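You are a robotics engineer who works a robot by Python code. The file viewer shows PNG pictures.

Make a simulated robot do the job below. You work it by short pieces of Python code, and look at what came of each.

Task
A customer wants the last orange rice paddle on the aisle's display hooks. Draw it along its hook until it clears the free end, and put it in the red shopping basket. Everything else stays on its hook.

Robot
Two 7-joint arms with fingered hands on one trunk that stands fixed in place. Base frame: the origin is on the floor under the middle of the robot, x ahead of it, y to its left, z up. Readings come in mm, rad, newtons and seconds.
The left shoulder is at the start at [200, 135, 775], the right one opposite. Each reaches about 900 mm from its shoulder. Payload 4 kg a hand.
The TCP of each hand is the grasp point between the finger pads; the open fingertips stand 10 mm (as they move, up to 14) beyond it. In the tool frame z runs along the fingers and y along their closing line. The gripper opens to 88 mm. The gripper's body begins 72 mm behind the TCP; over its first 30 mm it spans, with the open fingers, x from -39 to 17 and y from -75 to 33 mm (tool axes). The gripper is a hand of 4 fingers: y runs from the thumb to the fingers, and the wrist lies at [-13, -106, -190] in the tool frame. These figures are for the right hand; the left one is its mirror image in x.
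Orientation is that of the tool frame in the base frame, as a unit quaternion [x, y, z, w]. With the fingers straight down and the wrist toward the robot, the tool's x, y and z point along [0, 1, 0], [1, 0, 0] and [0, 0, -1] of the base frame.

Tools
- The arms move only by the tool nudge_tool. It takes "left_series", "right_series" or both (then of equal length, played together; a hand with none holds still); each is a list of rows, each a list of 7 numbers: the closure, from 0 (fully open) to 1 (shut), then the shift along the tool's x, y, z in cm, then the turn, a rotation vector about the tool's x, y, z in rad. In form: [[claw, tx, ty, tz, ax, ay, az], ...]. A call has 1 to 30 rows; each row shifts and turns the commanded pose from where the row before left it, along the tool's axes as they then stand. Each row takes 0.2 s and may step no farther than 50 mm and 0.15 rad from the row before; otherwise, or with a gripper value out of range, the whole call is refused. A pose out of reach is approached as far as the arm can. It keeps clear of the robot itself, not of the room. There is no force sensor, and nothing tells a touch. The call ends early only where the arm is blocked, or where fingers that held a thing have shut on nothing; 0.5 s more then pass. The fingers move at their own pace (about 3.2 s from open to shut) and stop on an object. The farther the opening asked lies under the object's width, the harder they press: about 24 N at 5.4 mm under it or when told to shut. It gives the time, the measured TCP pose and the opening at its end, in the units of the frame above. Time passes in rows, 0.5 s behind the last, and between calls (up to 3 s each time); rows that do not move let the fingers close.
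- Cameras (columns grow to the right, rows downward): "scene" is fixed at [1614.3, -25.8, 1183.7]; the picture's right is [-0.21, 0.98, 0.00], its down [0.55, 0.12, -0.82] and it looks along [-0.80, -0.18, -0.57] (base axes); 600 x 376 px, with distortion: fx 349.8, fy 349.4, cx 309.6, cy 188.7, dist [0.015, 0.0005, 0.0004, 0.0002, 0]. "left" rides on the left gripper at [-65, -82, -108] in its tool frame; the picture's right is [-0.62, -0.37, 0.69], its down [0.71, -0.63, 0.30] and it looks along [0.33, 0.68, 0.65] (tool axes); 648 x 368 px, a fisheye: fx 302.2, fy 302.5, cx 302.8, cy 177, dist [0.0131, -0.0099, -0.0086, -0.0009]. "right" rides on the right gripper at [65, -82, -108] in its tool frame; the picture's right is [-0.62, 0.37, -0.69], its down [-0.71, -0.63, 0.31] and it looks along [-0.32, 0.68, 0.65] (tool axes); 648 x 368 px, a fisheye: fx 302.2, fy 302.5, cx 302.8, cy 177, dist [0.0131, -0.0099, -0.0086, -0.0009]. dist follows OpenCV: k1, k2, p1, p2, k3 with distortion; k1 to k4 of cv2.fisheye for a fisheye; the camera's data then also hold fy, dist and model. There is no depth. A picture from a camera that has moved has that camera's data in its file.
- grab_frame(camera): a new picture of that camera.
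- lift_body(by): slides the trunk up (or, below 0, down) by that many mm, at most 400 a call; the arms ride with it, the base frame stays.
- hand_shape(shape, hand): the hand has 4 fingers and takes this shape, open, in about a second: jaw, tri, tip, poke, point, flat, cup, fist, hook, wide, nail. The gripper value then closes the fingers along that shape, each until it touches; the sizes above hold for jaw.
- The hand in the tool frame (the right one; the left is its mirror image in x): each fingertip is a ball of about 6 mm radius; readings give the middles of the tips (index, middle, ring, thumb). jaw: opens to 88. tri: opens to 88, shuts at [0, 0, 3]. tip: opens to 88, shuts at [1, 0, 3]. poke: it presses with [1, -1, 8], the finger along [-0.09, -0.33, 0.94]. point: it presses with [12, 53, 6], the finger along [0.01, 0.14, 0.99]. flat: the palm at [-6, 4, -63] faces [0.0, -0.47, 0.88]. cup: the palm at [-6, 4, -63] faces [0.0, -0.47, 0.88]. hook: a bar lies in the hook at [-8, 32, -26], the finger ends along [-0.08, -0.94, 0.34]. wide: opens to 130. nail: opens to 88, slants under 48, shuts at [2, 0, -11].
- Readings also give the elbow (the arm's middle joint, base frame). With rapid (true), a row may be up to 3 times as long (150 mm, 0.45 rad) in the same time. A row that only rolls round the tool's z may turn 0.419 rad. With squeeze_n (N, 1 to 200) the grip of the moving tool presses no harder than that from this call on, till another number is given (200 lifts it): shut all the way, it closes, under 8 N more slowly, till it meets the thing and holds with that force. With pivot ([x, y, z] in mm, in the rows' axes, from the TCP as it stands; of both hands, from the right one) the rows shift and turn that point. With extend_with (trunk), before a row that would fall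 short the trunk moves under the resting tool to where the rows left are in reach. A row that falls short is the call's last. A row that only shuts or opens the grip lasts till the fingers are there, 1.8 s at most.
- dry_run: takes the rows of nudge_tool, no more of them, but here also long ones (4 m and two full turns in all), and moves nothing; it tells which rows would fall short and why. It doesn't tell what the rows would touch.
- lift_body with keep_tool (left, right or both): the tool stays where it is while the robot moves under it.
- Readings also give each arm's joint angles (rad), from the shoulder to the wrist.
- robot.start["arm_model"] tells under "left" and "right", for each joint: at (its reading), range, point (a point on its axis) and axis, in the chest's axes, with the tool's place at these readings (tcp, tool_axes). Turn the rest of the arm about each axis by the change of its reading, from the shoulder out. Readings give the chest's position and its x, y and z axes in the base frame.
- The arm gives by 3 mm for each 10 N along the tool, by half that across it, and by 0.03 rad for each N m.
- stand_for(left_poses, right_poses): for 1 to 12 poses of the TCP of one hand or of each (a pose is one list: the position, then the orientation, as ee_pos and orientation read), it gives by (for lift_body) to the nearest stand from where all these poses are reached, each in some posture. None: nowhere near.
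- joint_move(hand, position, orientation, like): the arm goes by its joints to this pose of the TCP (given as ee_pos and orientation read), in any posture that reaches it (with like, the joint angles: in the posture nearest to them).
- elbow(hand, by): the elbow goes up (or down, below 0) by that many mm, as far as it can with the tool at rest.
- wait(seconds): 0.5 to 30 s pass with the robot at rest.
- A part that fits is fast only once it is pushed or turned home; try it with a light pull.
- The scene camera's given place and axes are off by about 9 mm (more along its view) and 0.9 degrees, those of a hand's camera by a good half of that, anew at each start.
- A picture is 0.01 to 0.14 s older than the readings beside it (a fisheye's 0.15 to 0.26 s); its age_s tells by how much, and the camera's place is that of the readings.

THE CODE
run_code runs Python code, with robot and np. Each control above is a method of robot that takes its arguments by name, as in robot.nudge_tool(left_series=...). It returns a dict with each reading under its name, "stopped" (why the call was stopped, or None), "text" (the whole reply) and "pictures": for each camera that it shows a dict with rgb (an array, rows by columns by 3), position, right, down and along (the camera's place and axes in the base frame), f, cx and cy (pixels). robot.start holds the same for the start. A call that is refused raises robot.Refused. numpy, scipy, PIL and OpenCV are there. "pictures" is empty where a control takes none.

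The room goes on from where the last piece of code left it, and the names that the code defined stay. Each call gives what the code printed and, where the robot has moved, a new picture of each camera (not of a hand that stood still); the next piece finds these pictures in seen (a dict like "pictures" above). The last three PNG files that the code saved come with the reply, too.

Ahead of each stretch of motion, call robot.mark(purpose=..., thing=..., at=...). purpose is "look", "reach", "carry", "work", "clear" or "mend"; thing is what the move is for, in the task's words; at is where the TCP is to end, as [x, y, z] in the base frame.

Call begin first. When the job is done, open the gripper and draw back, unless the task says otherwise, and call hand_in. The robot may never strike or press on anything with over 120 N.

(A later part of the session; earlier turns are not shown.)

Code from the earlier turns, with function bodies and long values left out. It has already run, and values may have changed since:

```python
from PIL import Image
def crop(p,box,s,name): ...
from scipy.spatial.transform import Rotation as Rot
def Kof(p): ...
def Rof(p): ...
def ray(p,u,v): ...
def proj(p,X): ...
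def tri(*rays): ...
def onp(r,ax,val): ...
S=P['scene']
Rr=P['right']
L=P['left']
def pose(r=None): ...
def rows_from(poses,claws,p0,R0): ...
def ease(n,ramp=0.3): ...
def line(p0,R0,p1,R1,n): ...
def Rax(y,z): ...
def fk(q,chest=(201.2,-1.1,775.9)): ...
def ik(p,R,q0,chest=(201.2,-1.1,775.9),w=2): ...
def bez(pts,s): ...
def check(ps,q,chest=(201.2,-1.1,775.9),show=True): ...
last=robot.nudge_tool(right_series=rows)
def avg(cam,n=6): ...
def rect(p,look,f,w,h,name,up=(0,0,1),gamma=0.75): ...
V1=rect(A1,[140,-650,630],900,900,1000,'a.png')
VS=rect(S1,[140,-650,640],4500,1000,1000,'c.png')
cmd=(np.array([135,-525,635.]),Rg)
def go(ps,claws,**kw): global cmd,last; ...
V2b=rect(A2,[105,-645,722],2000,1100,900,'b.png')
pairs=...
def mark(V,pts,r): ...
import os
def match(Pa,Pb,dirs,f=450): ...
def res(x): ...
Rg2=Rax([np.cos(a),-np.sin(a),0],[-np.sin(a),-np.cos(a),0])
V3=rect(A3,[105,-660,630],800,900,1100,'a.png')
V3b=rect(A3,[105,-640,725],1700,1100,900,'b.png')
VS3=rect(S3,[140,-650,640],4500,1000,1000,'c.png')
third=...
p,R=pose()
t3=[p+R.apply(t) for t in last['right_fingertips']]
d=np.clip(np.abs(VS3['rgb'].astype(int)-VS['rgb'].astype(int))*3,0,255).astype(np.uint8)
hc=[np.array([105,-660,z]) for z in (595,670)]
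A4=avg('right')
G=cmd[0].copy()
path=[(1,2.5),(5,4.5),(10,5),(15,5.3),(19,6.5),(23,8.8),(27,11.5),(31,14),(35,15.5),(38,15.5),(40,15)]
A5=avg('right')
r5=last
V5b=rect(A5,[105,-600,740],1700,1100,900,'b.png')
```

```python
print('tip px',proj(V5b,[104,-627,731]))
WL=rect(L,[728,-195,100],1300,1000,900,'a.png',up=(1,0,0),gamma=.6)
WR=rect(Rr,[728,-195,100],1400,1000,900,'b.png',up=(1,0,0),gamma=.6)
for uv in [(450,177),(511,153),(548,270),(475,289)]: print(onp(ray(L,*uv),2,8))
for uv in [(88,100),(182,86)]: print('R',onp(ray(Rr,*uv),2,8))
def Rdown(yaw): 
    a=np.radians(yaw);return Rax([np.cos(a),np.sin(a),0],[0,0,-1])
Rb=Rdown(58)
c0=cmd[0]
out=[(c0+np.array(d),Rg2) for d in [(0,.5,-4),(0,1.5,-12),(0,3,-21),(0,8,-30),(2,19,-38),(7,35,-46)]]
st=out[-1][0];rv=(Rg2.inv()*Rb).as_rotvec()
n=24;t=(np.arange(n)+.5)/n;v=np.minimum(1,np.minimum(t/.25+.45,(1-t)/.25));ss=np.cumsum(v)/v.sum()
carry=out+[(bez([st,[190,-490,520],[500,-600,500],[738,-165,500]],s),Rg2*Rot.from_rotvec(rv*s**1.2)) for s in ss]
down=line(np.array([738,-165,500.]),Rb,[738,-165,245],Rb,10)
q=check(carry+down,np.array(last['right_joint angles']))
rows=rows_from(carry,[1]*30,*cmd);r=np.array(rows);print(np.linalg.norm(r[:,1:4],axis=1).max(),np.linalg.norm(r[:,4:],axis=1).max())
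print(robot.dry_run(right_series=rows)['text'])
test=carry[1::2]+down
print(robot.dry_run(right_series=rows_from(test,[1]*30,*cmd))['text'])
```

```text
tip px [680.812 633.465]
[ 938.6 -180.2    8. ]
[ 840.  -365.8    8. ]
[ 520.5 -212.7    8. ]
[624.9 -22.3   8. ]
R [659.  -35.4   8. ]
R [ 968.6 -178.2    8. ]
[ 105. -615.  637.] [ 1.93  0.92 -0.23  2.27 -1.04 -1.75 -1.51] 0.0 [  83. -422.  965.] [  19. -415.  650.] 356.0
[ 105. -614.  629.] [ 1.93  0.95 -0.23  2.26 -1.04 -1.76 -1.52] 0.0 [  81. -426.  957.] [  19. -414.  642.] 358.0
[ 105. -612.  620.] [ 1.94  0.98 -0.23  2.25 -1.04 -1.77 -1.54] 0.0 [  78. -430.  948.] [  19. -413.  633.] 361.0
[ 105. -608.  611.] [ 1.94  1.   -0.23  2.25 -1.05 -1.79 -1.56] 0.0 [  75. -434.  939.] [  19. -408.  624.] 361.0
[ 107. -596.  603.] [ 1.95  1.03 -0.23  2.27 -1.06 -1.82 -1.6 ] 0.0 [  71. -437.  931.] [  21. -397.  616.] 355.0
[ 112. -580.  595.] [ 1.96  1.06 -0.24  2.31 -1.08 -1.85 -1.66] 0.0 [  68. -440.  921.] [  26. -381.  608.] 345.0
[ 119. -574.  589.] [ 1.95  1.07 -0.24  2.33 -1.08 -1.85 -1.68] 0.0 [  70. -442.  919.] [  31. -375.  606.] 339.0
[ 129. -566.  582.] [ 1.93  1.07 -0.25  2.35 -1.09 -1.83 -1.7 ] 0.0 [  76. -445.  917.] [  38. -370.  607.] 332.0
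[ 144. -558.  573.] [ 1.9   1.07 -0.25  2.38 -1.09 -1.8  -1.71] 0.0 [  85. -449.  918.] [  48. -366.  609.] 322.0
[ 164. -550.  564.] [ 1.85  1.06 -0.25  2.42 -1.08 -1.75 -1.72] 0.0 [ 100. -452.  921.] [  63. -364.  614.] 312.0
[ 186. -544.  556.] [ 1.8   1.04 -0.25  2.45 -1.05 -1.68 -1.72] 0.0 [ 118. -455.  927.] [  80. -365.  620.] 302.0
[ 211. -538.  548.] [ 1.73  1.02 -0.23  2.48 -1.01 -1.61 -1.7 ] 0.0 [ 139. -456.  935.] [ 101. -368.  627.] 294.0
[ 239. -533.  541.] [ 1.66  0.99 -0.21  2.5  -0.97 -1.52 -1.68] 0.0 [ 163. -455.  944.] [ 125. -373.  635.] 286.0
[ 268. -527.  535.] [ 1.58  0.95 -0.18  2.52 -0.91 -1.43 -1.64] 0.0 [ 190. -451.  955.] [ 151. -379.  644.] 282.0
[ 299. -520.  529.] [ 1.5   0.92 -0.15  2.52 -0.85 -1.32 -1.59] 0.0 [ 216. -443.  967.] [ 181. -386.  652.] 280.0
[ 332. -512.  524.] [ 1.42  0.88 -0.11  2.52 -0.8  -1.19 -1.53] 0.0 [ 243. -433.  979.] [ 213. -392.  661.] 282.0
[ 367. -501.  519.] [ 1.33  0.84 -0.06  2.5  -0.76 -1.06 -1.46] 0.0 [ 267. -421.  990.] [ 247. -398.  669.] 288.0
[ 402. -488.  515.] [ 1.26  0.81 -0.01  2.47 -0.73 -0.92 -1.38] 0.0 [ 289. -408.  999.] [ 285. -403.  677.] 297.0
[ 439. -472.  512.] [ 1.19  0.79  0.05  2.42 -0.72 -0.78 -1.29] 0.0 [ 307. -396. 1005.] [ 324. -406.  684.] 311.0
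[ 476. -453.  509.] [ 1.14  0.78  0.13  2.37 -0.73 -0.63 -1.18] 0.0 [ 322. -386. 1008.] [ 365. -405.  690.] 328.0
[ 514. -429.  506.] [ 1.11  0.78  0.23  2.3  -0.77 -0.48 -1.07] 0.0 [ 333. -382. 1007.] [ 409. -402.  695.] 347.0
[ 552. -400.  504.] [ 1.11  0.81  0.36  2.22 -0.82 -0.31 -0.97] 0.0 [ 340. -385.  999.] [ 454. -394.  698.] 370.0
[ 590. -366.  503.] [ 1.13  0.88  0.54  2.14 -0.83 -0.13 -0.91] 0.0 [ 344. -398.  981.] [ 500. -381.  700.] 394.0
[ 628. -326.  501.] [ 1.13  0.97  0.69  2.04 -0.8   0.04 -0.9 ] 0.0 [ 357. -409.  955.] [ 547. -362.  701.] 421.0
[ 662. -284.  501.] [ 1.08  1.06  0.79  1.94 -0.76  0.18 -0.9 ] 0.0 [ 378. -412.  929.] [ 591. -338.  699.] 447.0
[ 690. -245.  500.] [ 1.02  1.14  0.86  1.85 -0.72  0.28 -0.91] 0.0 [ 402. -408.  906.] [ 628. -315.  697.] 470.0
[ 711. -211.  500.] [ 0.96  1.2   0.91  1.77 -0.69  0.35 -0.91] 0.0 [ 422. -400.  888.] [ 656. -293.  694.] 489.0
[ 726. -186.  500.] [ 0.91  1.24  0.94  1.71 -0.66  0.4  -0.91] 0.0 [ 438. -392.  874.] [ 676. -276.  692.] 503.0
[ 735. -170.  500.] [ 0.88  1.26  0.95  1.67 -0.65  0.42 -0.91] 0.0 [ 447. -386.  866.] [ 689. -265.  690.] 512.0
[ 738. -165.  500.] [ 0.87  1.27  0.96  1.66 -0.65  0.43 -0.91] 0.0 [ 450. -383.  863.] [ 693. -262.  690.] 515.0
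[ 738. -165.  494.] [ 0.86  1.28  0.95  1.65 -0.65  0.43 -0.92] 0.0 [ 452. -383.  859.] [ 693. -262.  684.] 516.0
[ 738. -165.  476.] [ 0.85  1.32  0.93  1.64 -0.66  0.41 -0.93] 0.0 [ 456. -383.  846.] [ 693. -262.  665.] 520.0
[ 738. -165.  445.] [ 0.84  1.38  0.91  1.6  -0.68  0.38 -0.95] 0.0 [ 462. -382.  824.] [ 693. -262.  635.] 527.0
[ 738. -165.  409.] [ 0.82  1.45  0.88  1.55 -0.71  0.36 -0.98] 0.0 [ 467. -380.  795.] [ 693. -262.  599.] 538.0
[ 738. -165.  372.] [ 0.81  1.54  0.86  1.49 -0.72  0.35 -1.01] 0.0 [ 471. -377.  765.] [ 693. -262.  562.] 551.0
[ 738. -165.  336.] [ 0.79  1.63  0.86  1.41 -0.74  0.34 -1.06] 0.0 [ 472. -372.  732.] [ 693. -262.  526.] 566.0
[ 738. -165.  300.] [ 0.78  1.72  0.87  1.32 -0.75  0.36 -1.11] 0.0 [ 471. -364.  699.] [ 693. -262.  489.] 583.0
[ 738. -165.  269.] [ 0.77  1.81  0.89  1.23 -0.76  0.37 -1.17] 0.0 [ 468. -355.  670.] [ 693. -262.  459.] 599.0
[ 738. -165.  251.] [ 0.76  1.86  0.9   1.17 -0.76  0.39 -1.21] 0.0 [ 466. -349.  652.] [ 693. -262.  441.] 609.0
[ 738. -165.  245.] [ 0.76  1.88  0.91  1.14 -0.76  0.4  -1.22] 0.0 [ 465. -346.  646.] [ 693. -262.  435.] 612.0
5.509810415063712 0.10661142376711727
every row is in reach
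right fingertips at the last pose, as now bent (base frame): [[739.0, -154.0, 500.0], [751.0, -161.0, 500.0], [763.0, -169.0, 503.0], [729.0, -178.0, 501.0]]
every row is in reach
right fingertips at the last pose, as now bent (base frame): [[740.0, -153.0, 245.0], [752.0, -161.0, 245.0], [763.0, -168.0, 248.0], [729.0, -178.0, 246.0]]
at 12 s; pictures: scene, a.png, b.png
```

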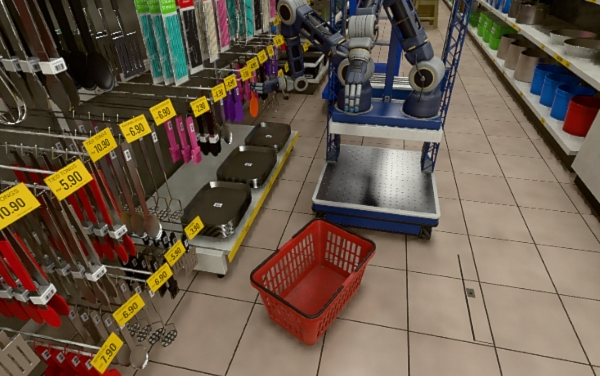

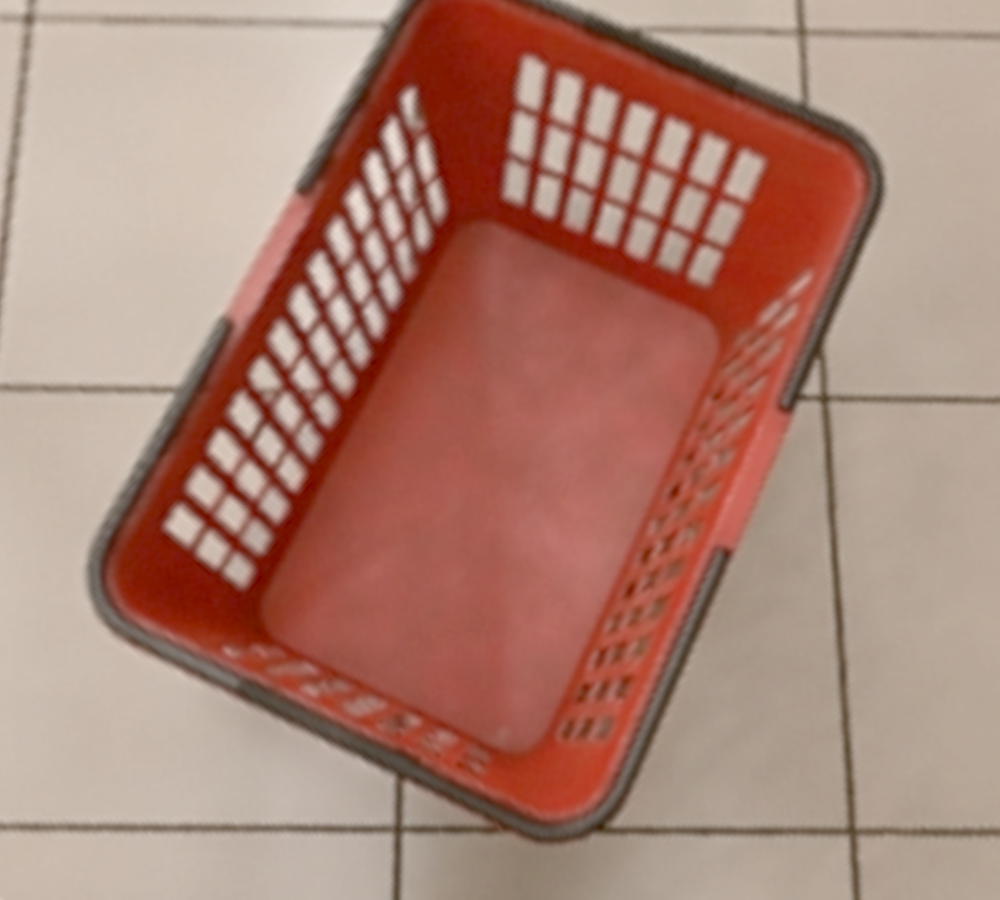

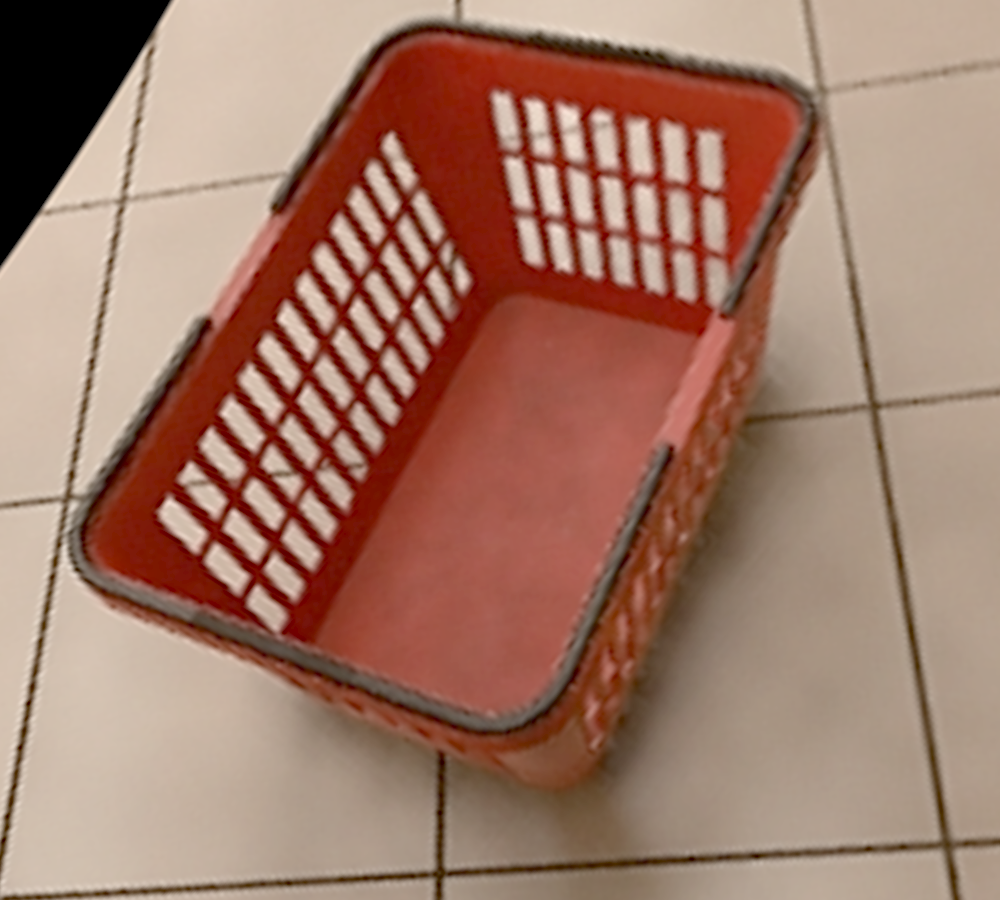

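```python
Rb=Rdown(58)*Rot.from_rotvec([np.radians(17),0,0]);E=np.array([745,-178,490.])
rv=(Rg2.inv()*Rb).as_rotvec()
cp=[st,[190,-500,510],[500,-610,490],E]
sg=np.linspace(0,1,400);pp=np.array([bez(cp,s) for s in sg]);al=np.r_[0,np.cumsum(np.linalg.norm(np.diff(pp,axis=0),axis=1))];al/=al[-1]
s2=np.interp(ss,al,sg)
carry=out+[(bez(cp,s),Rg2*Rot.from_rotvec(rv*u)) for s,u in zip(s2,ss)]
down=line(E,Rb,E+[0,0,-260],Rb,10)
q=check(carry+down,np.array(last['right_joint angles']))
rows=rows_from(carry,[1]*30,*cmd);r=np.array(rows);print(np.linalg.norm(r[:,1:4],axis=1).max(),np.linalg.norm(r[:,4:],axis=1).max())
print([ (p+R.apply([-100,0,3])).round().tolist() for p,R in carry[:20]])
print(robot.dry_run(right_series=rows)['text'])
print(robot.dry_run(right_series=rows_from(carry[1::2]+down,[1]*30,*cmd))['text'])
```

```text
[ 105. -615.  637.] [ 1.93  0.92 -0.23  2.27 -1.04 -1.75 -1.51] 0.0 [  83. -422.  965.] [  19. -415.  650.] 356.0
[ 105. -614.  629.] [ 1.93  0.95 -0.23  2.26 -1.04 -1.76 -1.52] 0.0 [  81. -426.  957.] [  19. -414.  642.] 358.0
[ 105. -612.  620.] [ 1.94  0.98 -0.23  2.25 -1.04 -1.77 -1.54] 0.0 [  78. -430.  948.] [  19. -413.  633.] 361.0
[ 105. -608.  611.] [ 1.94  1.   -0.23  2.25 -1.05 -1.79 -1.56] 0.0 [  75. -434.  939.] [  19. -408.  624.] 361.0
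[ 107. -596.  603.] [ 1.95  1.03 -0.23  2.27 -1.06 -1.82 -1.6 ] 0.0 [  71. -437.  931.] [  21. -397.  616.] 355.0
[ 112. -580.  595.] [ 1.96  1.06 -0.24  2.31 -1.08 -1.85 -1.66] 0.0 [  68. -440.  921.] [  26. -381.  608.] 345.0
[ 125. -570.  583.] [ 1.93  1.08 -0.24  2.34 -1.08 -1.84 -1.7 ] 0.0 [  74. -445.  916.] [  37. -372.  604.] 335.0
[ 147. -559.  569.] [ 1.89  1.09 -0.23  2.38 -1.06 -1.81 -1.75] 0.0 [  86. -452.  910.] [  55. -365.  602.] 323.0
[ 177. -551.  554.] [ 1.83  1.1  -0.21  2.43 -1.   -1.77 -1.79] 0.0 [ 106. -460.  908.] [  82. -361.  603.] 309.0
[ 214. -544.  541.] [ 1.75  1.09 -0.17  2.48 -0.91 -1.7  -1.81] 0.0 [ 135. -466.  910.] [ 115. -361.  606.] 295.0
[ 252. -537.  531.] [ 1.66  1.07 -0.12  2.51 -0.8  -1.62 -1.82] 0.0 [ 166. -468.  916.] [ 151. -362.  612.] 284.0
[ 290. -530.  523.] [ 1.57  1.05 -0.06  2.53 -0.68 -1.53 -1.81] 0.0 [ 200. -466.  925.] [ 188. -365.  620.] 278.0
[ 329. -521.  516.] [ 1.47  1.01  0.01  2.54 -0.56 -1.42 -1.8 ] 0.0 [ 233. -459.  936.] [ 225. -366.  628.] 275.0
[ 367. -511.  511.] [ 1.37  0.97  0.07  2.53 -0.44 -1.3  -1.78] 0.0 [ 265. -448.  949.] [ 264. -367.  637.] 277.0
[ 404. -498.  506.] [ 1.28  0.93  0.13  2.51 -0.32 -1.17 -1.76] 0.0 [ 294. -433.  961.] [ 303. -366.  647.] 283.0
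[ 440. -482.  502.] [ 1.19  0.9   0.18  2.48 -0.22 -1.03 -1.74] 0.0 [ 320. -416.  972.] [ 342. -363.  656.] 294.0
[ 476. -464.  499.] [ 1.1   0.87  0.22  2.43 -0.12 -0.88 -1.73] 0.0 [ 343. -398.  982.] [ 381. -359.  665.] 308.0
[ 510. -444.  497.] [ 1.01  0.85  0.25  2.38 -0.03 -0.73 -1.72] 0.0 [ 364. -380.  988.] [ 420. -352.  673.] 325.0
[ 542. -421.  495.] [ 0.93  0.83  0.27  2.31  0.05 -0.59 -1.71] 0.0 [ 383. -362.  993.] [ 458. -344.  680.] 345.0
[ 573. -396.  494.] [ 0.84  0.83  0.28  2.24  0.13 -0.44 -1.71] 0.0 [ 402. -343.  995.] [ 495. -334.  687.] 366.0
[ 602. -369.  492.] [ 0.74  0.83  0.27  2.15  0.19 -0.3  -1.7 ] 0.0 [ 420. -324.  995.] [ 531. -322.  693.] 389.0
[ 630. -340.  492.] [ 0.65  0.83  0.25  2.07  0.24 -0.16 -1.68] 0.0 [ 438. -304.  992.] [ 567. -309.  698.] 413.0
[ 656. -310.  491.] [ 0.55  0.85  0.22  1.97  0.28 -0.01 -1.65] 0.0 [ 455. -284.  987.] [ 602. -295.  701.] 438.0
[ 680. -278.  490.] [ 0.47  0.88  0.2   1.87  0.3   0.12 -1.61] 0.0 [ 471. -266.  980.] [ 635. -279.  704.] 464.0
[ 701. -248.  490.] [ 0.41  0.91  0.2   1.78  0.3   0.24 -1.57] 0.0 [ 484. -252.  970.] [ 666. -263.  704.] 488.0
[ 718. -224.  490.] [ 0.37  0.94  0.19  1.69  0.31  0.34 -1.54] 0.0 [ 494. -241.  960.] [ 690. -249.  704.] 507.0
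[ 730. -204.  490.] [ 0.34  0.97  0.2   1.62  0.31  0.42 -1.51] 0.0 [ 502. -233.  951.] [ 708. -238.  704.] 523.0
[ 738. -190.  490.] [ 0.31  0.99  0.2   1.57  0.32  0.47 -1.49] 0.0 [ 508. -228.  944.] [ 721. -230.  703.] 534.0
[ 743. -181.  490.] [ 0.3   1.    0.2   1.54  0.32  0.5  -1.48] 0.0 [ 511. -225.  940.] [ 729. -225.  703.] 541.0
[ 745. -178.  490.] [ 0.3   1.01  0.2   1.53  0.32  0.51 -1.48] 0.0 [ 512. -224.  938.] [ 731. -224.  702.] 543.0
[ 745. -178.  484.] [ 0.3   1.02  0.21  1.52  0.32  0.5  -1.48] 0.0 [ 514. -224.  934.] [ 731. -224.  696.] 544.0
[ 745. -178.  465.] [ 0.3   1.06  0.21  1.51  0.32  0.48 -1.5 ] 0.0 [ 520. -227.  920.] [ 731. -224.  678.] 547.0
[ 745. -178.  434.] [ 0.3   1.13  0.22  1.48  0.32  0.44 -1.52] 0.0 [ 529. -230.  897.] [ 731. -224.  647.] 554.0
[ 745. -178.  397.] [ 0.31  1.22  0.22  1.43  0.31  0.41 -1.54] 0.0 [ 537. -234.  866.] [ 731. -224.  610.] 563.0
[ 745. -178.  360.] [ 0.31  1.31  0.23  1.36  0.31  0.39 -1.55] 0.0 [ 544. -236.  834.] [ 731. -224.  572.] 576.0
[ 745. -178.  323.] [ 0.3   1.41  0.23  1.28  0.3   0.37 -1.57] 0.0 [ 548. -236.  799.] [ 731. -224.  535.] 590.0
[ 745. -178.  286.] [ 0.3   1.51  0.23  1.19  0.3   0.37 -1.58] 0.0 [ 549. -234.  763.] [ 731. -224.  498.] 606.0
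[ 745. -178.  255.] [ 0.29  1.6   0.23  1.09  0.3   0.38 -1.59] 0.0 [ 547. -231.  731.] [ 731. -224.  467.] 621.0
[ 745. -178.  236.] [ 0.29  1.65  0.23  1.02  0.29  0.4  -1.59] 0.0 [ 545. -228.  711.] [ 731. -224.  449.] 630.0
[ 745. -178.  230.] [ 0.28  1.67  0.23  0.99  0.29  0.4  -1.6 ] 0.0 [ 543. -227.  704.] [ 731. -224.  442.] 633.0
3.9809937895200815 0.08609327572858519
[[105.0, -618.0, 737.0], [105.0, -617.0, 729.0], [105.0, -615.0, 720.0], [105.0, -610.0, 711.0], [107.0, -599.0, 703.0], [112.0, -583.0, 695.0], [128.0, -576.0, 682.0], [153.0, -570.0, 668.0], [187.0, -567.0, 652.0], [229.0, -566.0, 638.0], [272.0, -565.0, 625.0], [315.0, -564.0, 614.0], [359.0, -560.0, 603.0], [402.0, -554.0, 594.0], [445.0, -545.0, 584.0], [486.0, -533.0, 575.0], [526.0, -518.0, 567.0], [565.0, -500.0, 558.0], [602.0, -479.0, 550.0], [637.0, -456.0, 542.0]]
right hand would fall short: row 27 (row 27: the arm would meet the other arm; short by 20.0 mm and 0.052 rad; another posture of the arm reaches the last pose; with extend_with the robot looks for a place from which the rows are in reach)
right fingertips at the last pose, as now bent (base frame): [[745.0, -168.0, 487.0], [757.0, -175.0, 487.0], [769.0, -182.0, 490.0], [736.0, -191.0, 496.0]]
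right hand would fall short: row 14 (row 14: the arm would meet the other arm; short by 38.0 mm and 0.087 rad; another posture of the arm reaches the last pose; with extend_with the robot looks for a place from which the rows are in reach)
right fingertips at the last pose, as now bent (base frame): [[746.0, -168.0, 227.0], [758.0, -175.0, 228.0], [770.0, -182.0, 230.0], [737.0, -191.0, 236.0]]
at 12 s; pictures: scene
```

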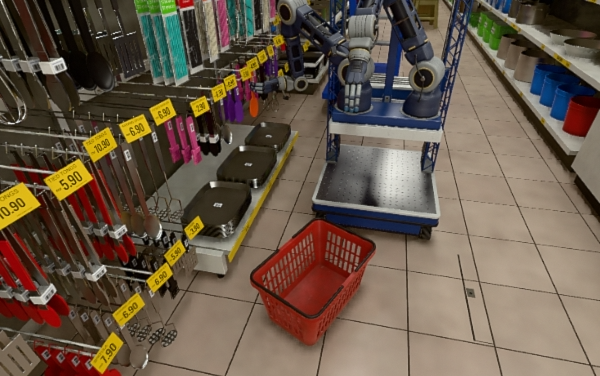

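```python
Rc=Rdown(60);Rb=Rdown(60)*Rot.from_rotvec([np.radians(17),0,0]);E=np.array([738,-185,490.])
rv=(Rg2.inv()*Rc).as_rotvec()
cp=[st,[190,-500,500],[500,-610,480],E]
pp=np.array([bez(cp,s) for s in sg]);al=np.r_[0,np.cumsum(np.linalg.norm(np.diff(pp,axis=0),axis=1))];al/=al[-1]
s2=np.interp(ss,al,sg)
carry=out+[(bez(cp,s),Rg2*Rot.from_rotvec(rv*u)) for s,u in zip(s2,ss)]
down=line(E,Rc,[745,-178,235],Rb,10)
q=check(carry[::2]+down,np.array(last['right_joint angles']))
rows=rows_from(carry,[1]*30,*cmd);r=np.array(rows);print(np.linalg.norm(r[:,1:4],axis=1).max(),np.linalg.norm(r[:,4:],axis=1).max())
print(robot.dry_run(right_series=rows)['text'])
print(robot.dry_run(right_series=rows_from(carry[1::2]+down,[1]*30,*cmd))['text'])
```

```text
[ 105. -615.  637.] [ 1.93  0.92 -0.23  2.27 -1.04 -1.75 -1.51] 0.0 [  83. -422.  965.] [  19. -415.  650.] 356.0
[ 105. -612.  620.] [ 1.94  0.98 -0.23  2.25 -1.04 -1.77 -1.54] 0.0 [  78. -430.  948.] [  19. -413.  633.] 361.0
[ 107. -596.  603.] [ 1.95  1.03 -0.23  2.27 -1.06 -1.82 -1.6 ] 0.0 [  71. -437.  931.] [  21. -397.  616.] 355.0
[ 125. -570.  582.] [ 1.93  1.08 -0.24  2.34 -1.09 -1.84 -1.69] 0.0 [  73. -445.  915.] [  35. -373.  604.] 337.0
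[ 175. -551.  551.] [ 1.84  1.1  -0.23  2.41 -1.04 -1.76 -1.75] 0.0 [ 103. -460.  907.] [  73. -365.  600.] 316.0
[ 248. -538.  525.] [ 1.67  1.08 -0.15  2.47 -0.9  -1.59 -1.75] 0.0 [ 160. -468.  914.] [ 136. -371.  609.] 296.0
[ 324. -523.  509.] [ 1.5   1.02 -0.05  2.5  -0.73 -1.38 -1.69] 0.0 [ 223. -461.  935.] [ 205. -381.  624.] 289.0
[ 399. -501.  499.] [ 1.32  0.94  0.05  2.47 -0.58 -1.13 -1.6 ] 0.0 [ 279. -439.  959.] [ 278. -388.  641.] 296.0
[ 470. -468.  493.] [ 1.18  0.88  0.16  2.4  -0.48 -0.85 -1.49] 0.0 [ 322. -412.  977.] [ 353. -388.  658.] 318.0
[ 537. -426.  489.] [ 1.07  0.86  0.27  2.29 -0.45 -0.57 -1.38] 0.0 [ 351. -392.  984.] [ 427. -381.  672.] 350.0
[ 597. -374.  488.] [ 1.03  0.89  0.43  2.16 -0.44 -0.29 -1.29] 0.0 [ 370. -386.  976.] [ 498. -367.  682.] 389.0
[ 650. -316.  488.] [ 0.99  0.98  0.6   2.   -0.41 -0.02 -1.25] 0.0 [ 390. -389.  952.] [ 567. -345.  687.] 432.0
[ 695. -255.  489.] [ 0.93  1.09  0.73  1.82 -0.36  0.21 -1.25] 0.0 [ 418. -388.  918.] [ 630. -319.  687.] 476.0
[ 723. -211.  489.] [ 0.87  1.18  0.8   1.69 -0.32  0.36 -1.26] 0.0 [ 442. -380.  891.] [ 673. -297.  683.] 508.0
[ 736. -188.  490.] [ 0.83  1.22  0.83  1.62 -0.3   0.43 -1.26] 0.0 [ 454. -374.  876.] [ 693. -285.  680.] 524.0
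[ 738. -185.  484.] [ 0.82  1.24  0.82  1.6  -0.3   0.43 -1.26] 0.0 [ 459. -371.  871.] [ 697. -282.  674.] 527.0
[ 739. -184.  466.] [ 0.79  1.26  0.79  1.58 -0.32  0.42 -1.25] 0.0 [ 467. -366.  862.] [ 699. -278.  658.] 532.0
[ 740. -184.  435.] [ 0.74  1.3   0.74  1.54 -0.33  0.4  -1.25] 0.0 [ 479. -357.  845.] [ 704. -271.  631.] 541.0
[ 740. -182.  399.] [ 0.68  1.36  0.68  1.48 -0.35  0.38 -1.24] 0.0 [ 493. -344.  823.] [ 709. -263.  599.] 553.0
[ 742. -182.  362.] [ 0.63  1.43  0.63  1.4  -0.36  0.37 -1.23] 0.0 [ 506. -329.  799.] [ 714. -254.  566.] 568.0
[ 742. -180.  326.] [ 0.57  1.5   0.59  1.32 -0.38  0.37 -1.21] 0.0 [ 516. -313.  773.] [ 719. -246.  532.] 584.0
[ 744. -180.  290.] [ 0.51  1.58  0.55  1.21 -0.38  0.38 -1.21] 0.0 [ 524. -296.  743.] [ 725. -237.  499.] 602.0
[ 744. -179.  259.] [ 0.47  1.65  0.53  1.1  -0.39  0.4  -1.2 ] 0.0 [ 527. -280.  716.] [ 729. -230.  470.] 618.0
[ 745. -178.  241.] [ 0.44  1.7   0.52  1.03 -0.39  0.42 -1.2 ] 0.0 [ 528. -269.  698.] [ 732. -225.  453.] 629.0
[ 745. -178.  235.] [ 0.43  1.72  0.51  1.   -0.39  0.42 -1.2 ] 0.0 [ 528. -265.  692.] [ 733. -224.  447.] 632.0
3.949101773872681 0.09313233688439142
every row is in reach
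right fingertips at the last pose, as now bent (base frame): [[739.0, -174.0, 490.0], [751.0, -181.0, 490.0], [763.0, -188.0, 493.0], [729.0, -199.0, 491.0]]
every row is in reach
right fingertips at the last pose, as now bent (base frame): [[746.0, -168.0, 233.0], [758.0, -175.0, 233.0], [771.0, -181.0, 236.0], [737.0, -191.0, 241.0]]
at 12 s; pictures: scene
```

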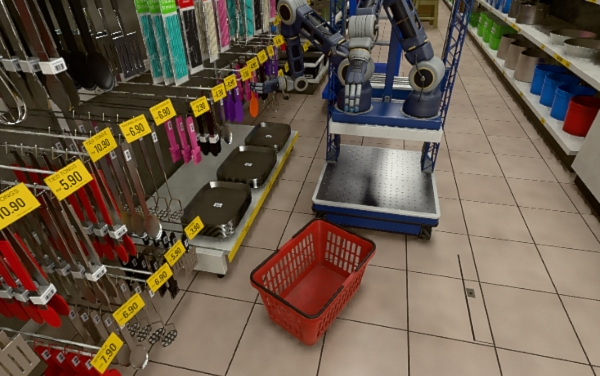

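```python
robot.mark(purpose="carry",thing="orange rice paddle",at=list(E))
go(carry,[1]*30)
A6=avg('right',4);r6=last
V6=rect(A6,[735,-195,50],700,1100,1000,'a.png',up=(1,0,0),gamma=.6)
```

```text
stopped None
clock 18.9
right_ee_pos [738.3, -184.6, 493.5]
right_orientation [0.259, 0.966, 0.0, 0.002]
right_grip_width 12.4
right_fingertips [[5.2, 10.3, 3.0], [-9.6, 10.2, 3.1], [-22.1, 10.7, -0.1], [0.9, -17.2, 2.1]]
right_joint angles [0.855, 1.241, 0.883, 1.616, -0.407, 0.45, -1.173]
right_elbow [449.4, -379.0, 868.0]
chest position [201.5, -1.2, 775.8]
cmd [ 738. -185.  490.] [ 0.259  0.966  0.    -0.   ]
at 19 s; pictures: scene, right, a.png
```

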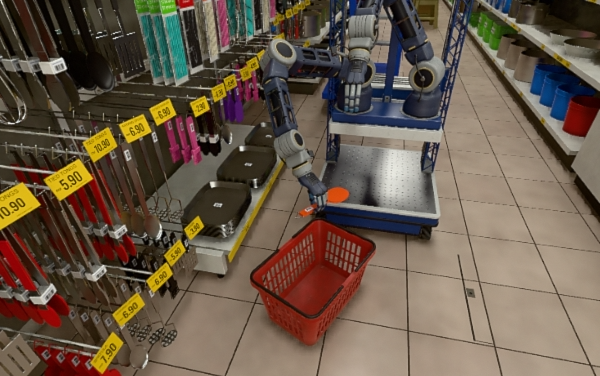

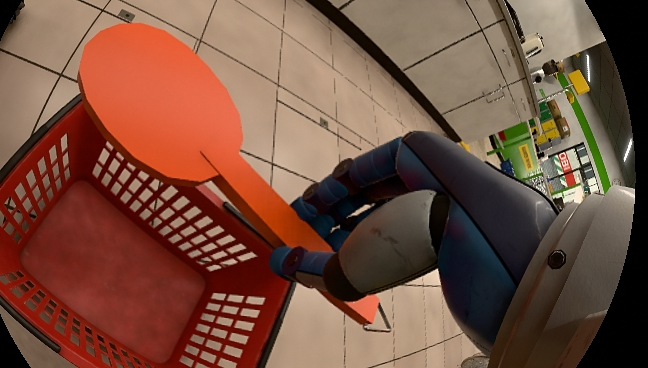

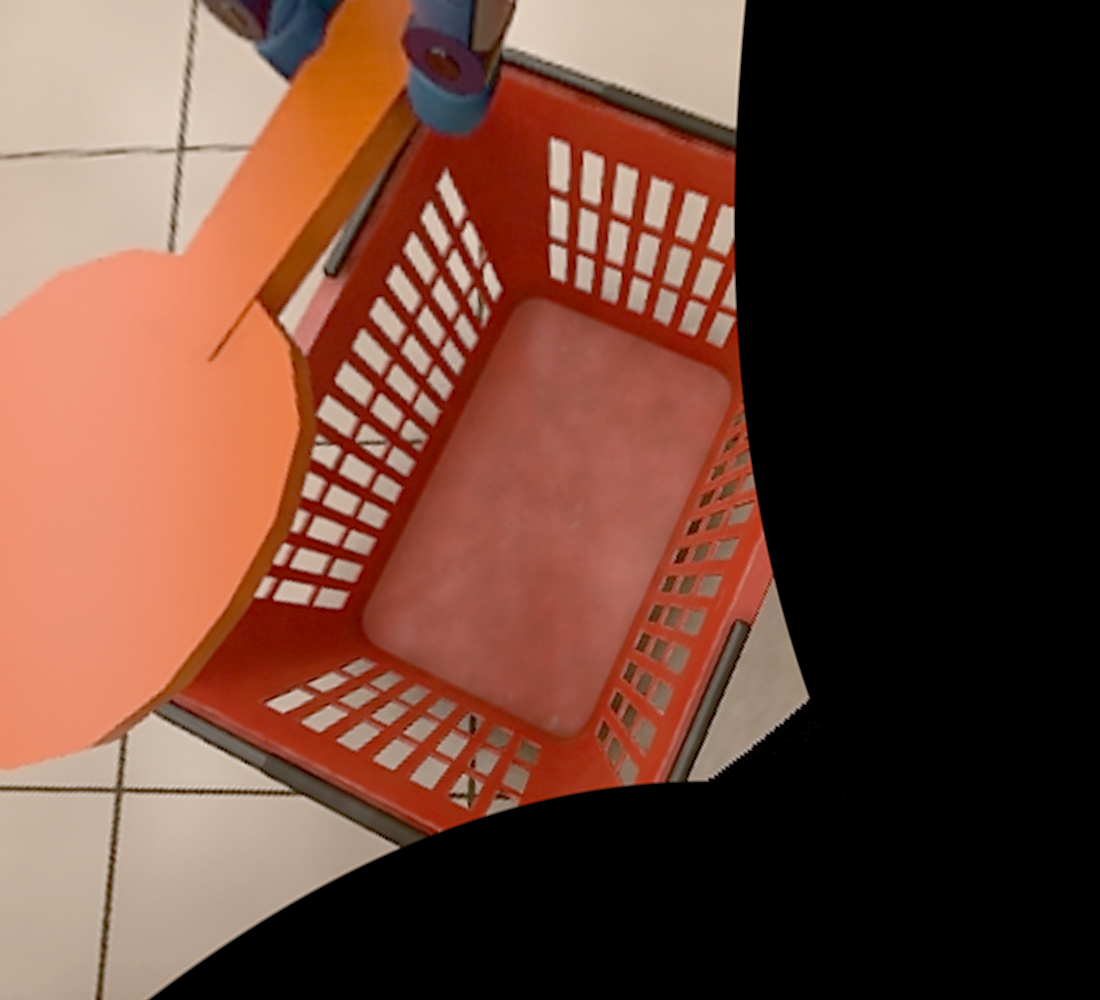

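```python
robot.mark(purpose="carry",thing="orange rice paddle",at=[738,-185,283])
last=robot.lift_body(by=-210);print(last['text'])
A7=avg('right',4);r7=last
V7=rect(A7,[735,-195,50],500,1100,1000,'a.png',up=(1,0,0),gamma=.6)
```

```text
clock: 22.0
left_ee_pos: [591.9, -114.8, 579.1]
left_orientation: [0.706, 0.708, 0.0, -0.001]
left_grip_width: 87.4
left_shape: jaw
left_fingertips: [[-4.9, 49.3, 2.4], [8.6, 50.2, 3.4], [22.9, 50.9, -0.1], [0.0, -49.8, 0.9]]
left_joint angles: [-1.847, 0.534, -1.497, 2.026, 0.475, 0.504, 0.175]
left_elbow: [186.5, -54.0, 876.8]
right_ee_pos: [738.0, -184.4, 282.8]
right_orientation: [0.259, 0.966, 0.0, 0.002]
right_grip_width: 12.4
right_shape: jaw
right_fingertips: [[5.2, 10.3, 3.0], [-9.6, 10.2, 3.1], [-22.1, 10.7, -0.1], [-0.1, -17.0, 1.7]]
right_joint angles: [0.85, 1.232, 0.871, 1.618, -0.377, 0.445, -1.196]
right_elbow: [448.9, -378.7, 662.2]
trunk travel left (down, up): [-20.0, 750.0]
chest position: [200.8, -0.7, 564.4]
chest axes: [[1.0, 0.0, -0.0014], [0.0, 1.0, 0.0005], [0.0014, -0.0005, 1.0]]
at 22 s; pictures: scene, right, left, a.png
```

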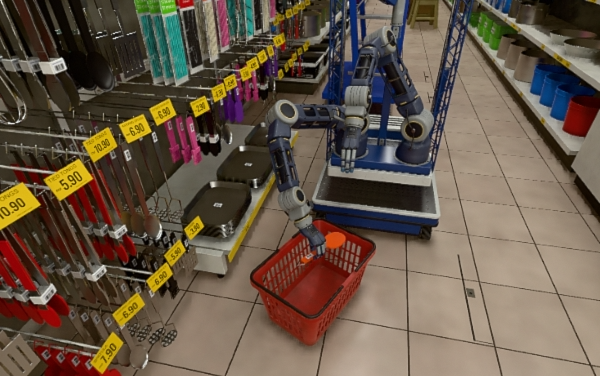

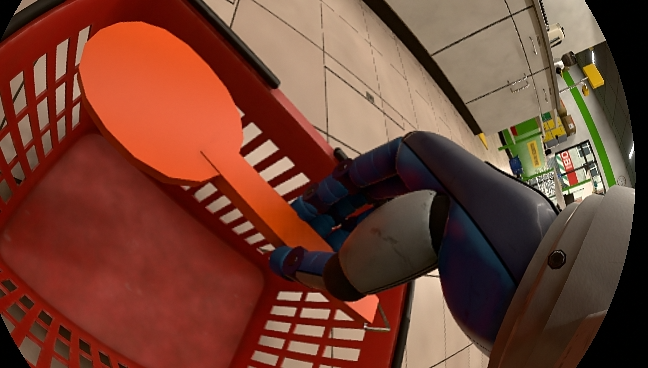

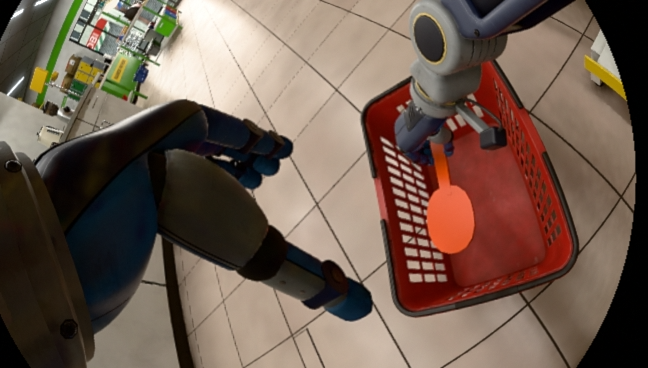

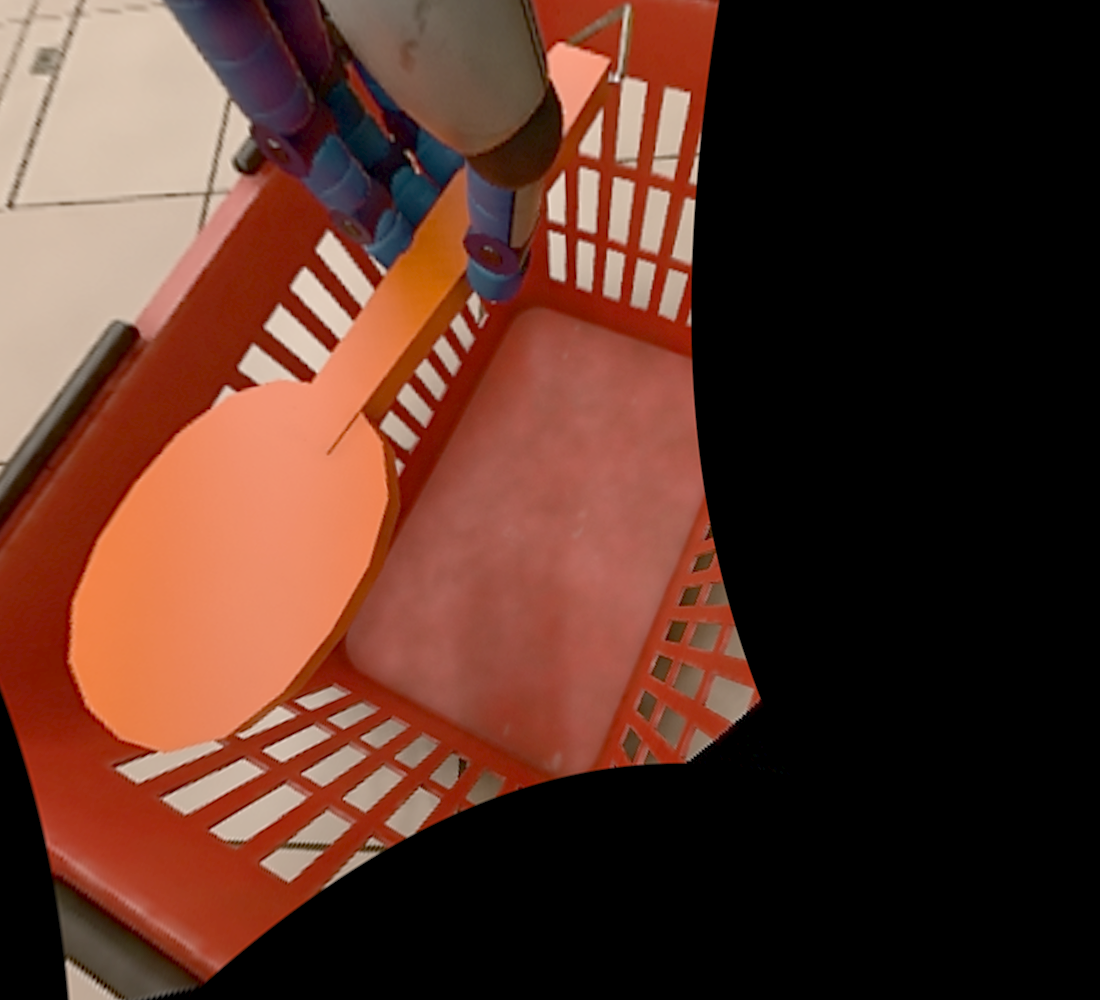

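```python
S7=seen['scene'];L7=seen['left']
print('far-left',tri(ray(V6,527,300),ray(V7,527,311),ray(WR,505,297)),tri(ray(V6,527,300),ray(V7,527,311)))
print('near-left',tri(ray(V6,364,632),ray(V7,346,655)),tri(ray(V6,364,632),ray(V7,346,655),ray(S,321,261)))
print('speck',tri(ray(V6,553,722),ray(V7,557,762),ray(WL,504,733)))
print('hole',tri(ray(V6,551,277),ray(V7,550,278),ray(WR,527,264)),tri(ray(V6,343,609),ray(WR,278,633)))
print('handle end',tri(ray(V6,332,272),ray(V7,243,165),ray(WR,278,207)),tri(ray(V6,742,624),ray(WR,664,448)))
for uv in [(527,300),(364,632),(572,736),(730,382)]: print(onp(ray(V6,*uv),2,8))
p,R=pose()
X,e=tri(ray(A7,97,30),ray(L7,453,254),ray(S7,343,235));print('blade end',X,e,R.inv().apply(X-p))
WS=rect(S7,[738,-185,200],2000,1000,900,'a.png')
W=rect(L7,[738,-185,250],1000,1000,900,'b.png',up=(1,0,0))
for n,(a,b) in dict(a5=(A5,r5),a7=(A7,r7)).items():
    m=(a['rgb'][...,0].astype(int)-a['rgb'][...,2])
crop(A5,(60,0,420,350),2,'/tmp/1.png');crop(A7,(60,0,420,350),2,'/tmp/2.png')
Image.blend(Image.open('/tmp/1.png'),Image.open('/tmp/2.png'),.35).save('c.png');os.remove('/tmp/1.png');os.remove('/tmp/2.png')
```

```text
far-left (array([ 937.3, -170.9,  -12.6]), [1.4, 3.0, 3.8]) (array([ 931.6, -170. ,   -3.5]), [0.9, 0.9])
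near-left (array([629.1, -35.1,   6.9]), [1.3, 1.3]) (array([ 646.9, -140. ,  202. ]), [42.8, 15.1, 55.2])
speck (array([ 557.6, -197.1,   10.3]), [2.1, 0.6, 2.6])
hole (array([ 943.9, -194.9,   18.7]), [1.5, 3.8, 3.6]) (array([649.6, -26.7,  29.8]), [2.6, 2.6])
handle end (array([833.5, -83.2, 236.9]), [3.0, 2.6, 4.8]) (array([ 639.1, -305.9,  224.5]), [1.2, 1.2])
[ 926.2 -171.9    8. ]
[630.4 -35.3   8. ]
[ 547.5 -210.7    8. ]
[ 845.3 -350.2    8. ]
blade end [ 617.8 -114.   281.1] [5.6, 4.8, 3.3] [139.302   0.823   1.163]
at 22 s; pictures: a.png, b.png, c.png
```

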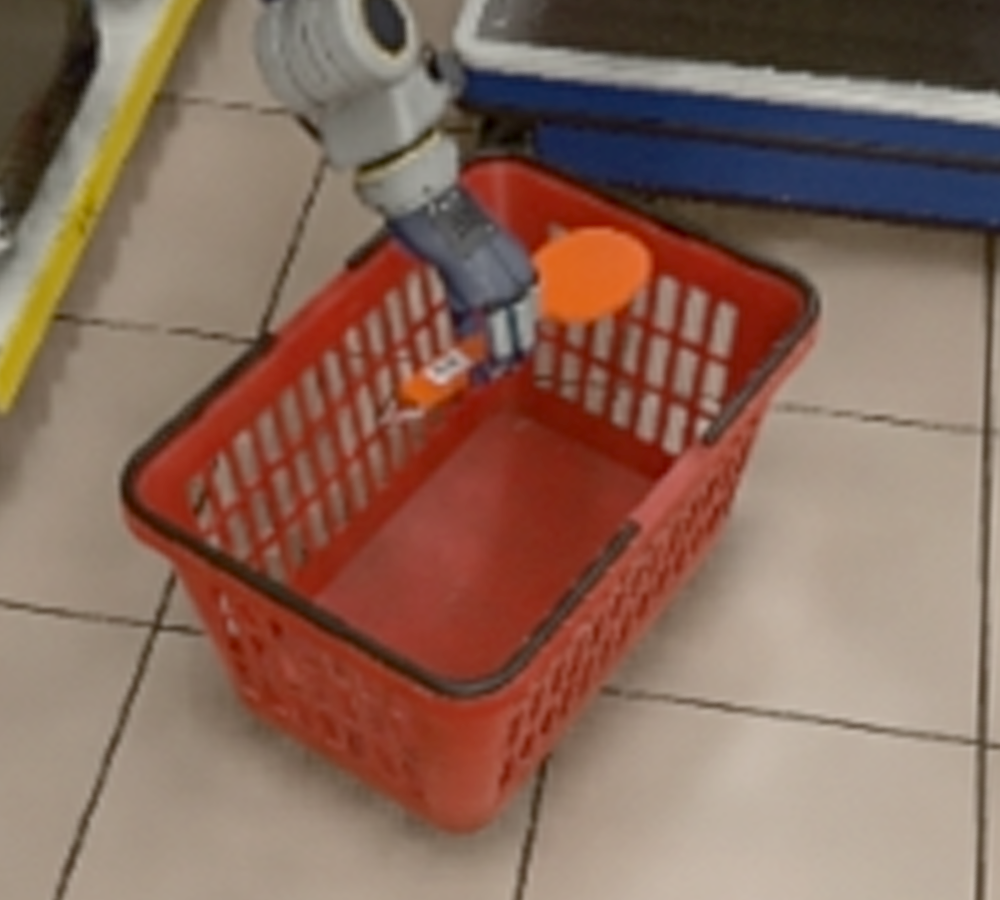

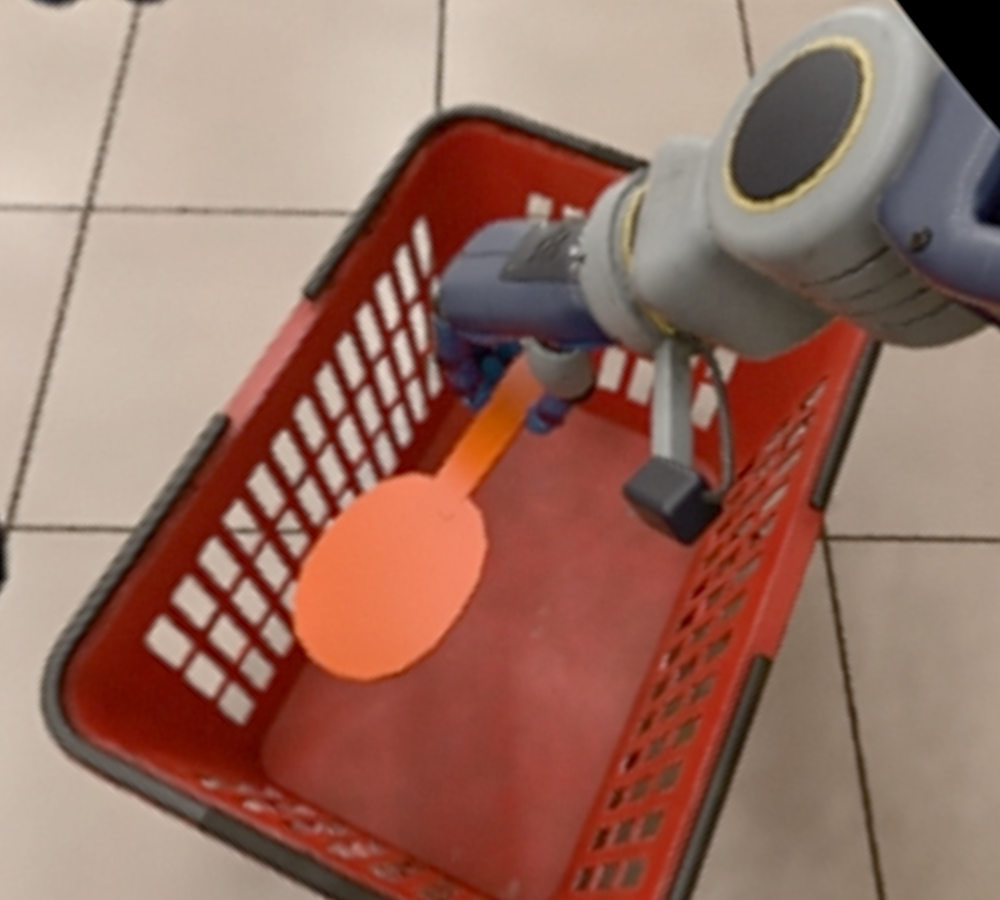

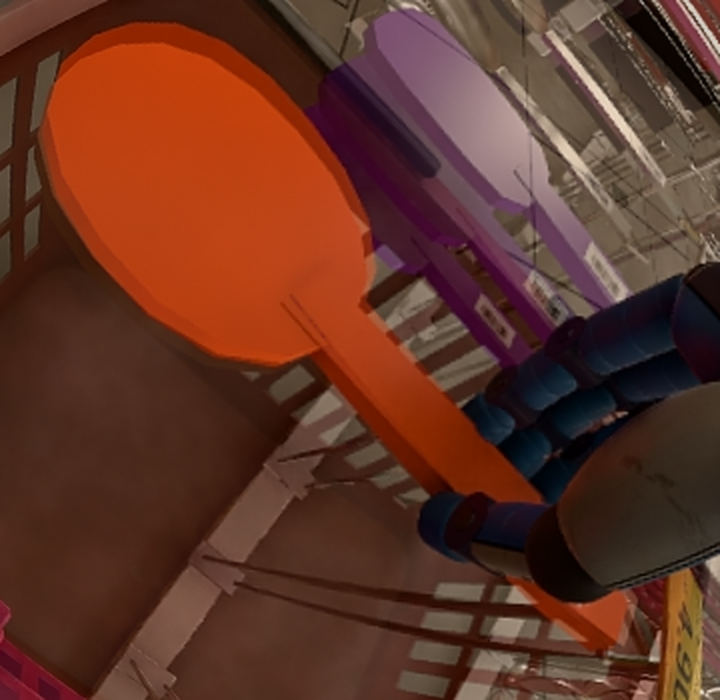

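```python
cmd=(cmd[0]+[0,0,-210],cmd[1])
Rb=Rdown(60)*Rot.from_rotvec([np.radians(16),0,0]);D=np.array([748,-177,23.])
n=14;sE=ease(n,.4);rv=(cmd[1].inv()*Rb).as_rotvec()
ps=[(cmd[0]+(D-cmd[0])*s,cmd[1]*Rot.from_rotvec(rv*min(1,s*1.15))) for s in sE]
check(ps,np.array(last['right_joint angles']),chest=(200.8,-.7,565))
t=robot.dry_run(right_series=rows_from(ps,[1]*n,*cmd))['text'];print(t)
if t.startswith('every row'):
    robot.mark(purpose="carry",thing="orange rice paddle",at=list(D))
    go(ps,[1]*n)
    A8=avg('right',4);S8=avg('scene',4);L8=avg('left',2)
    crop(A8,(0,0,480,368),2.5,'a.png')
    WS8=rect(S8,[738,-185,150],2000,1000,900,'b.png')
    W8=rect(L8,[738,-185,100],1000,1000,900,'c.png',up=(1,0,0))
```

```text
[ 738. -185.  277.] [ 0.84  1.25  0.86  1.6  -0.38  0.45 -1.2 ] 0.0 [ 454. -377.  657.] [ 696. -282.  467.] 527.0
[ 738. -185.  269.] [ 0.83  1.26  0.85  1.59 -0.39  0.44 -1.2 ] 0.0 [ 458. -374.  653.] [ 698. -280.  460.] 529.0
[ 739. -184.  255.] [ 0.8   1.28  0.82  1.58 -0.4   0.43 -1.19] 0.0 [ 464. -370.  646.] [ 700. -277.  448.] 533.0
[ 740. -184.  236.] [ 0.77  1.3   0.79  1.55 -0.41  0.42 -1.18] 0.0 [ 472. -364.  637.] [ 703. -273.  432.] 538.0
[ 741. -183.  212.] [ 0.73  1.34  0.75  1.51 -0.42  0.4  -1.18] 0.0 [ 483. -355.  623.] [ 707. -267.  410.] 546.0
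[ 742. -182.  182.] [ 0.68  1.38  0.7   1.46 -0.44  0.39 -1.17] 0.0 [ 494. -343.  605.] [ 712. -259.  383.] 557.0
[ 743. -181.  152.] [ 0.63  1.44  0.65  1.39 -0.45  0.38 -1.15] 0.0 [ 505. -330.  585.] [ 717. -252.  356.] 570.0
[ 744. -180.  121.] [ 0.58  1.49  0.62  1.32 -0.46  0.38 -1.14] 0.0 [ 514. -315.  563.] [ 722. -244.  328.] 584.0
[ 745. -179.   91.] [ 0.53  1.56  0.58  1.23 -0.46  0.39 -1.13] 0.0 [ 522. -300.  540.] [ 727. -236.  300.] 598.0
[ 746. -178.   67.] [ 0.49  1.62  0.56  1.15 -0.47  0.41 -1.13] 0.0 [ 526. -287.  519.] [ 731. -230.  278.] 612.0
[ 747. -178.   48.] [ 0.47  1.67  0.56  1.08 -0.47  0.42 -1.14] 0.0 [ 526. -279.  500.] [ 733. -227.  259.] 622.0
[ 748. -177.   34.] [ 0.46  1.71  0.57  1.03 -0.47  0.43 -1.16] 0.0 [ 525. -275.  485.] [ 734. -227.  246.] 629.0
[ 748. -177.   26.] [ 0.46  1.73  0.57  0.99 -0.47  0.44 -1.17] 0.0 [ 524. -272.  476.] [ 734. -226.  237.] 633.0
[ 748. -177.   23.] [ 0.46  1.74  0.57  0.98 -0.47  0.44 -1.17] 0.0 [ 523. -271.  473.] [ 734. -226.  235.] 635.0
every row is in reach
right fingertips at the last pose, as now bent (base frame): [[748.0, -167.0, 20.0], [760.0, -174.0, 20.0], [774.0, -180.0, 23.0], [740.0, -191.0, 29.0]]
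stopped None
clock 25.0
right_ee_pos [747.2, -177.6, 25.2]
right_orientation [0.257, 0.956, -0.134, -0.035]
right_grip_width 12.4
right_fingertips [[5.2, 10.3, 3.0], [-9.6, 10.2, 3.1], [-22.1, 10.7, -0.1], [-0.1, -17.0, 1.7]]
right_joint angles [0.457, 1.723, 0.562, 1.009, -0.468, 0.429, -1.168]
right_elbow [524.5, -274.5, 480.7]
chest position [200.8, -0.6, 564.3]
cmd [ 748. -177.   23.] [ 0.256  0.957 -0.134 -0.036]
at 25 s; pictures: scene, right, a.png, b.png, c.png
```

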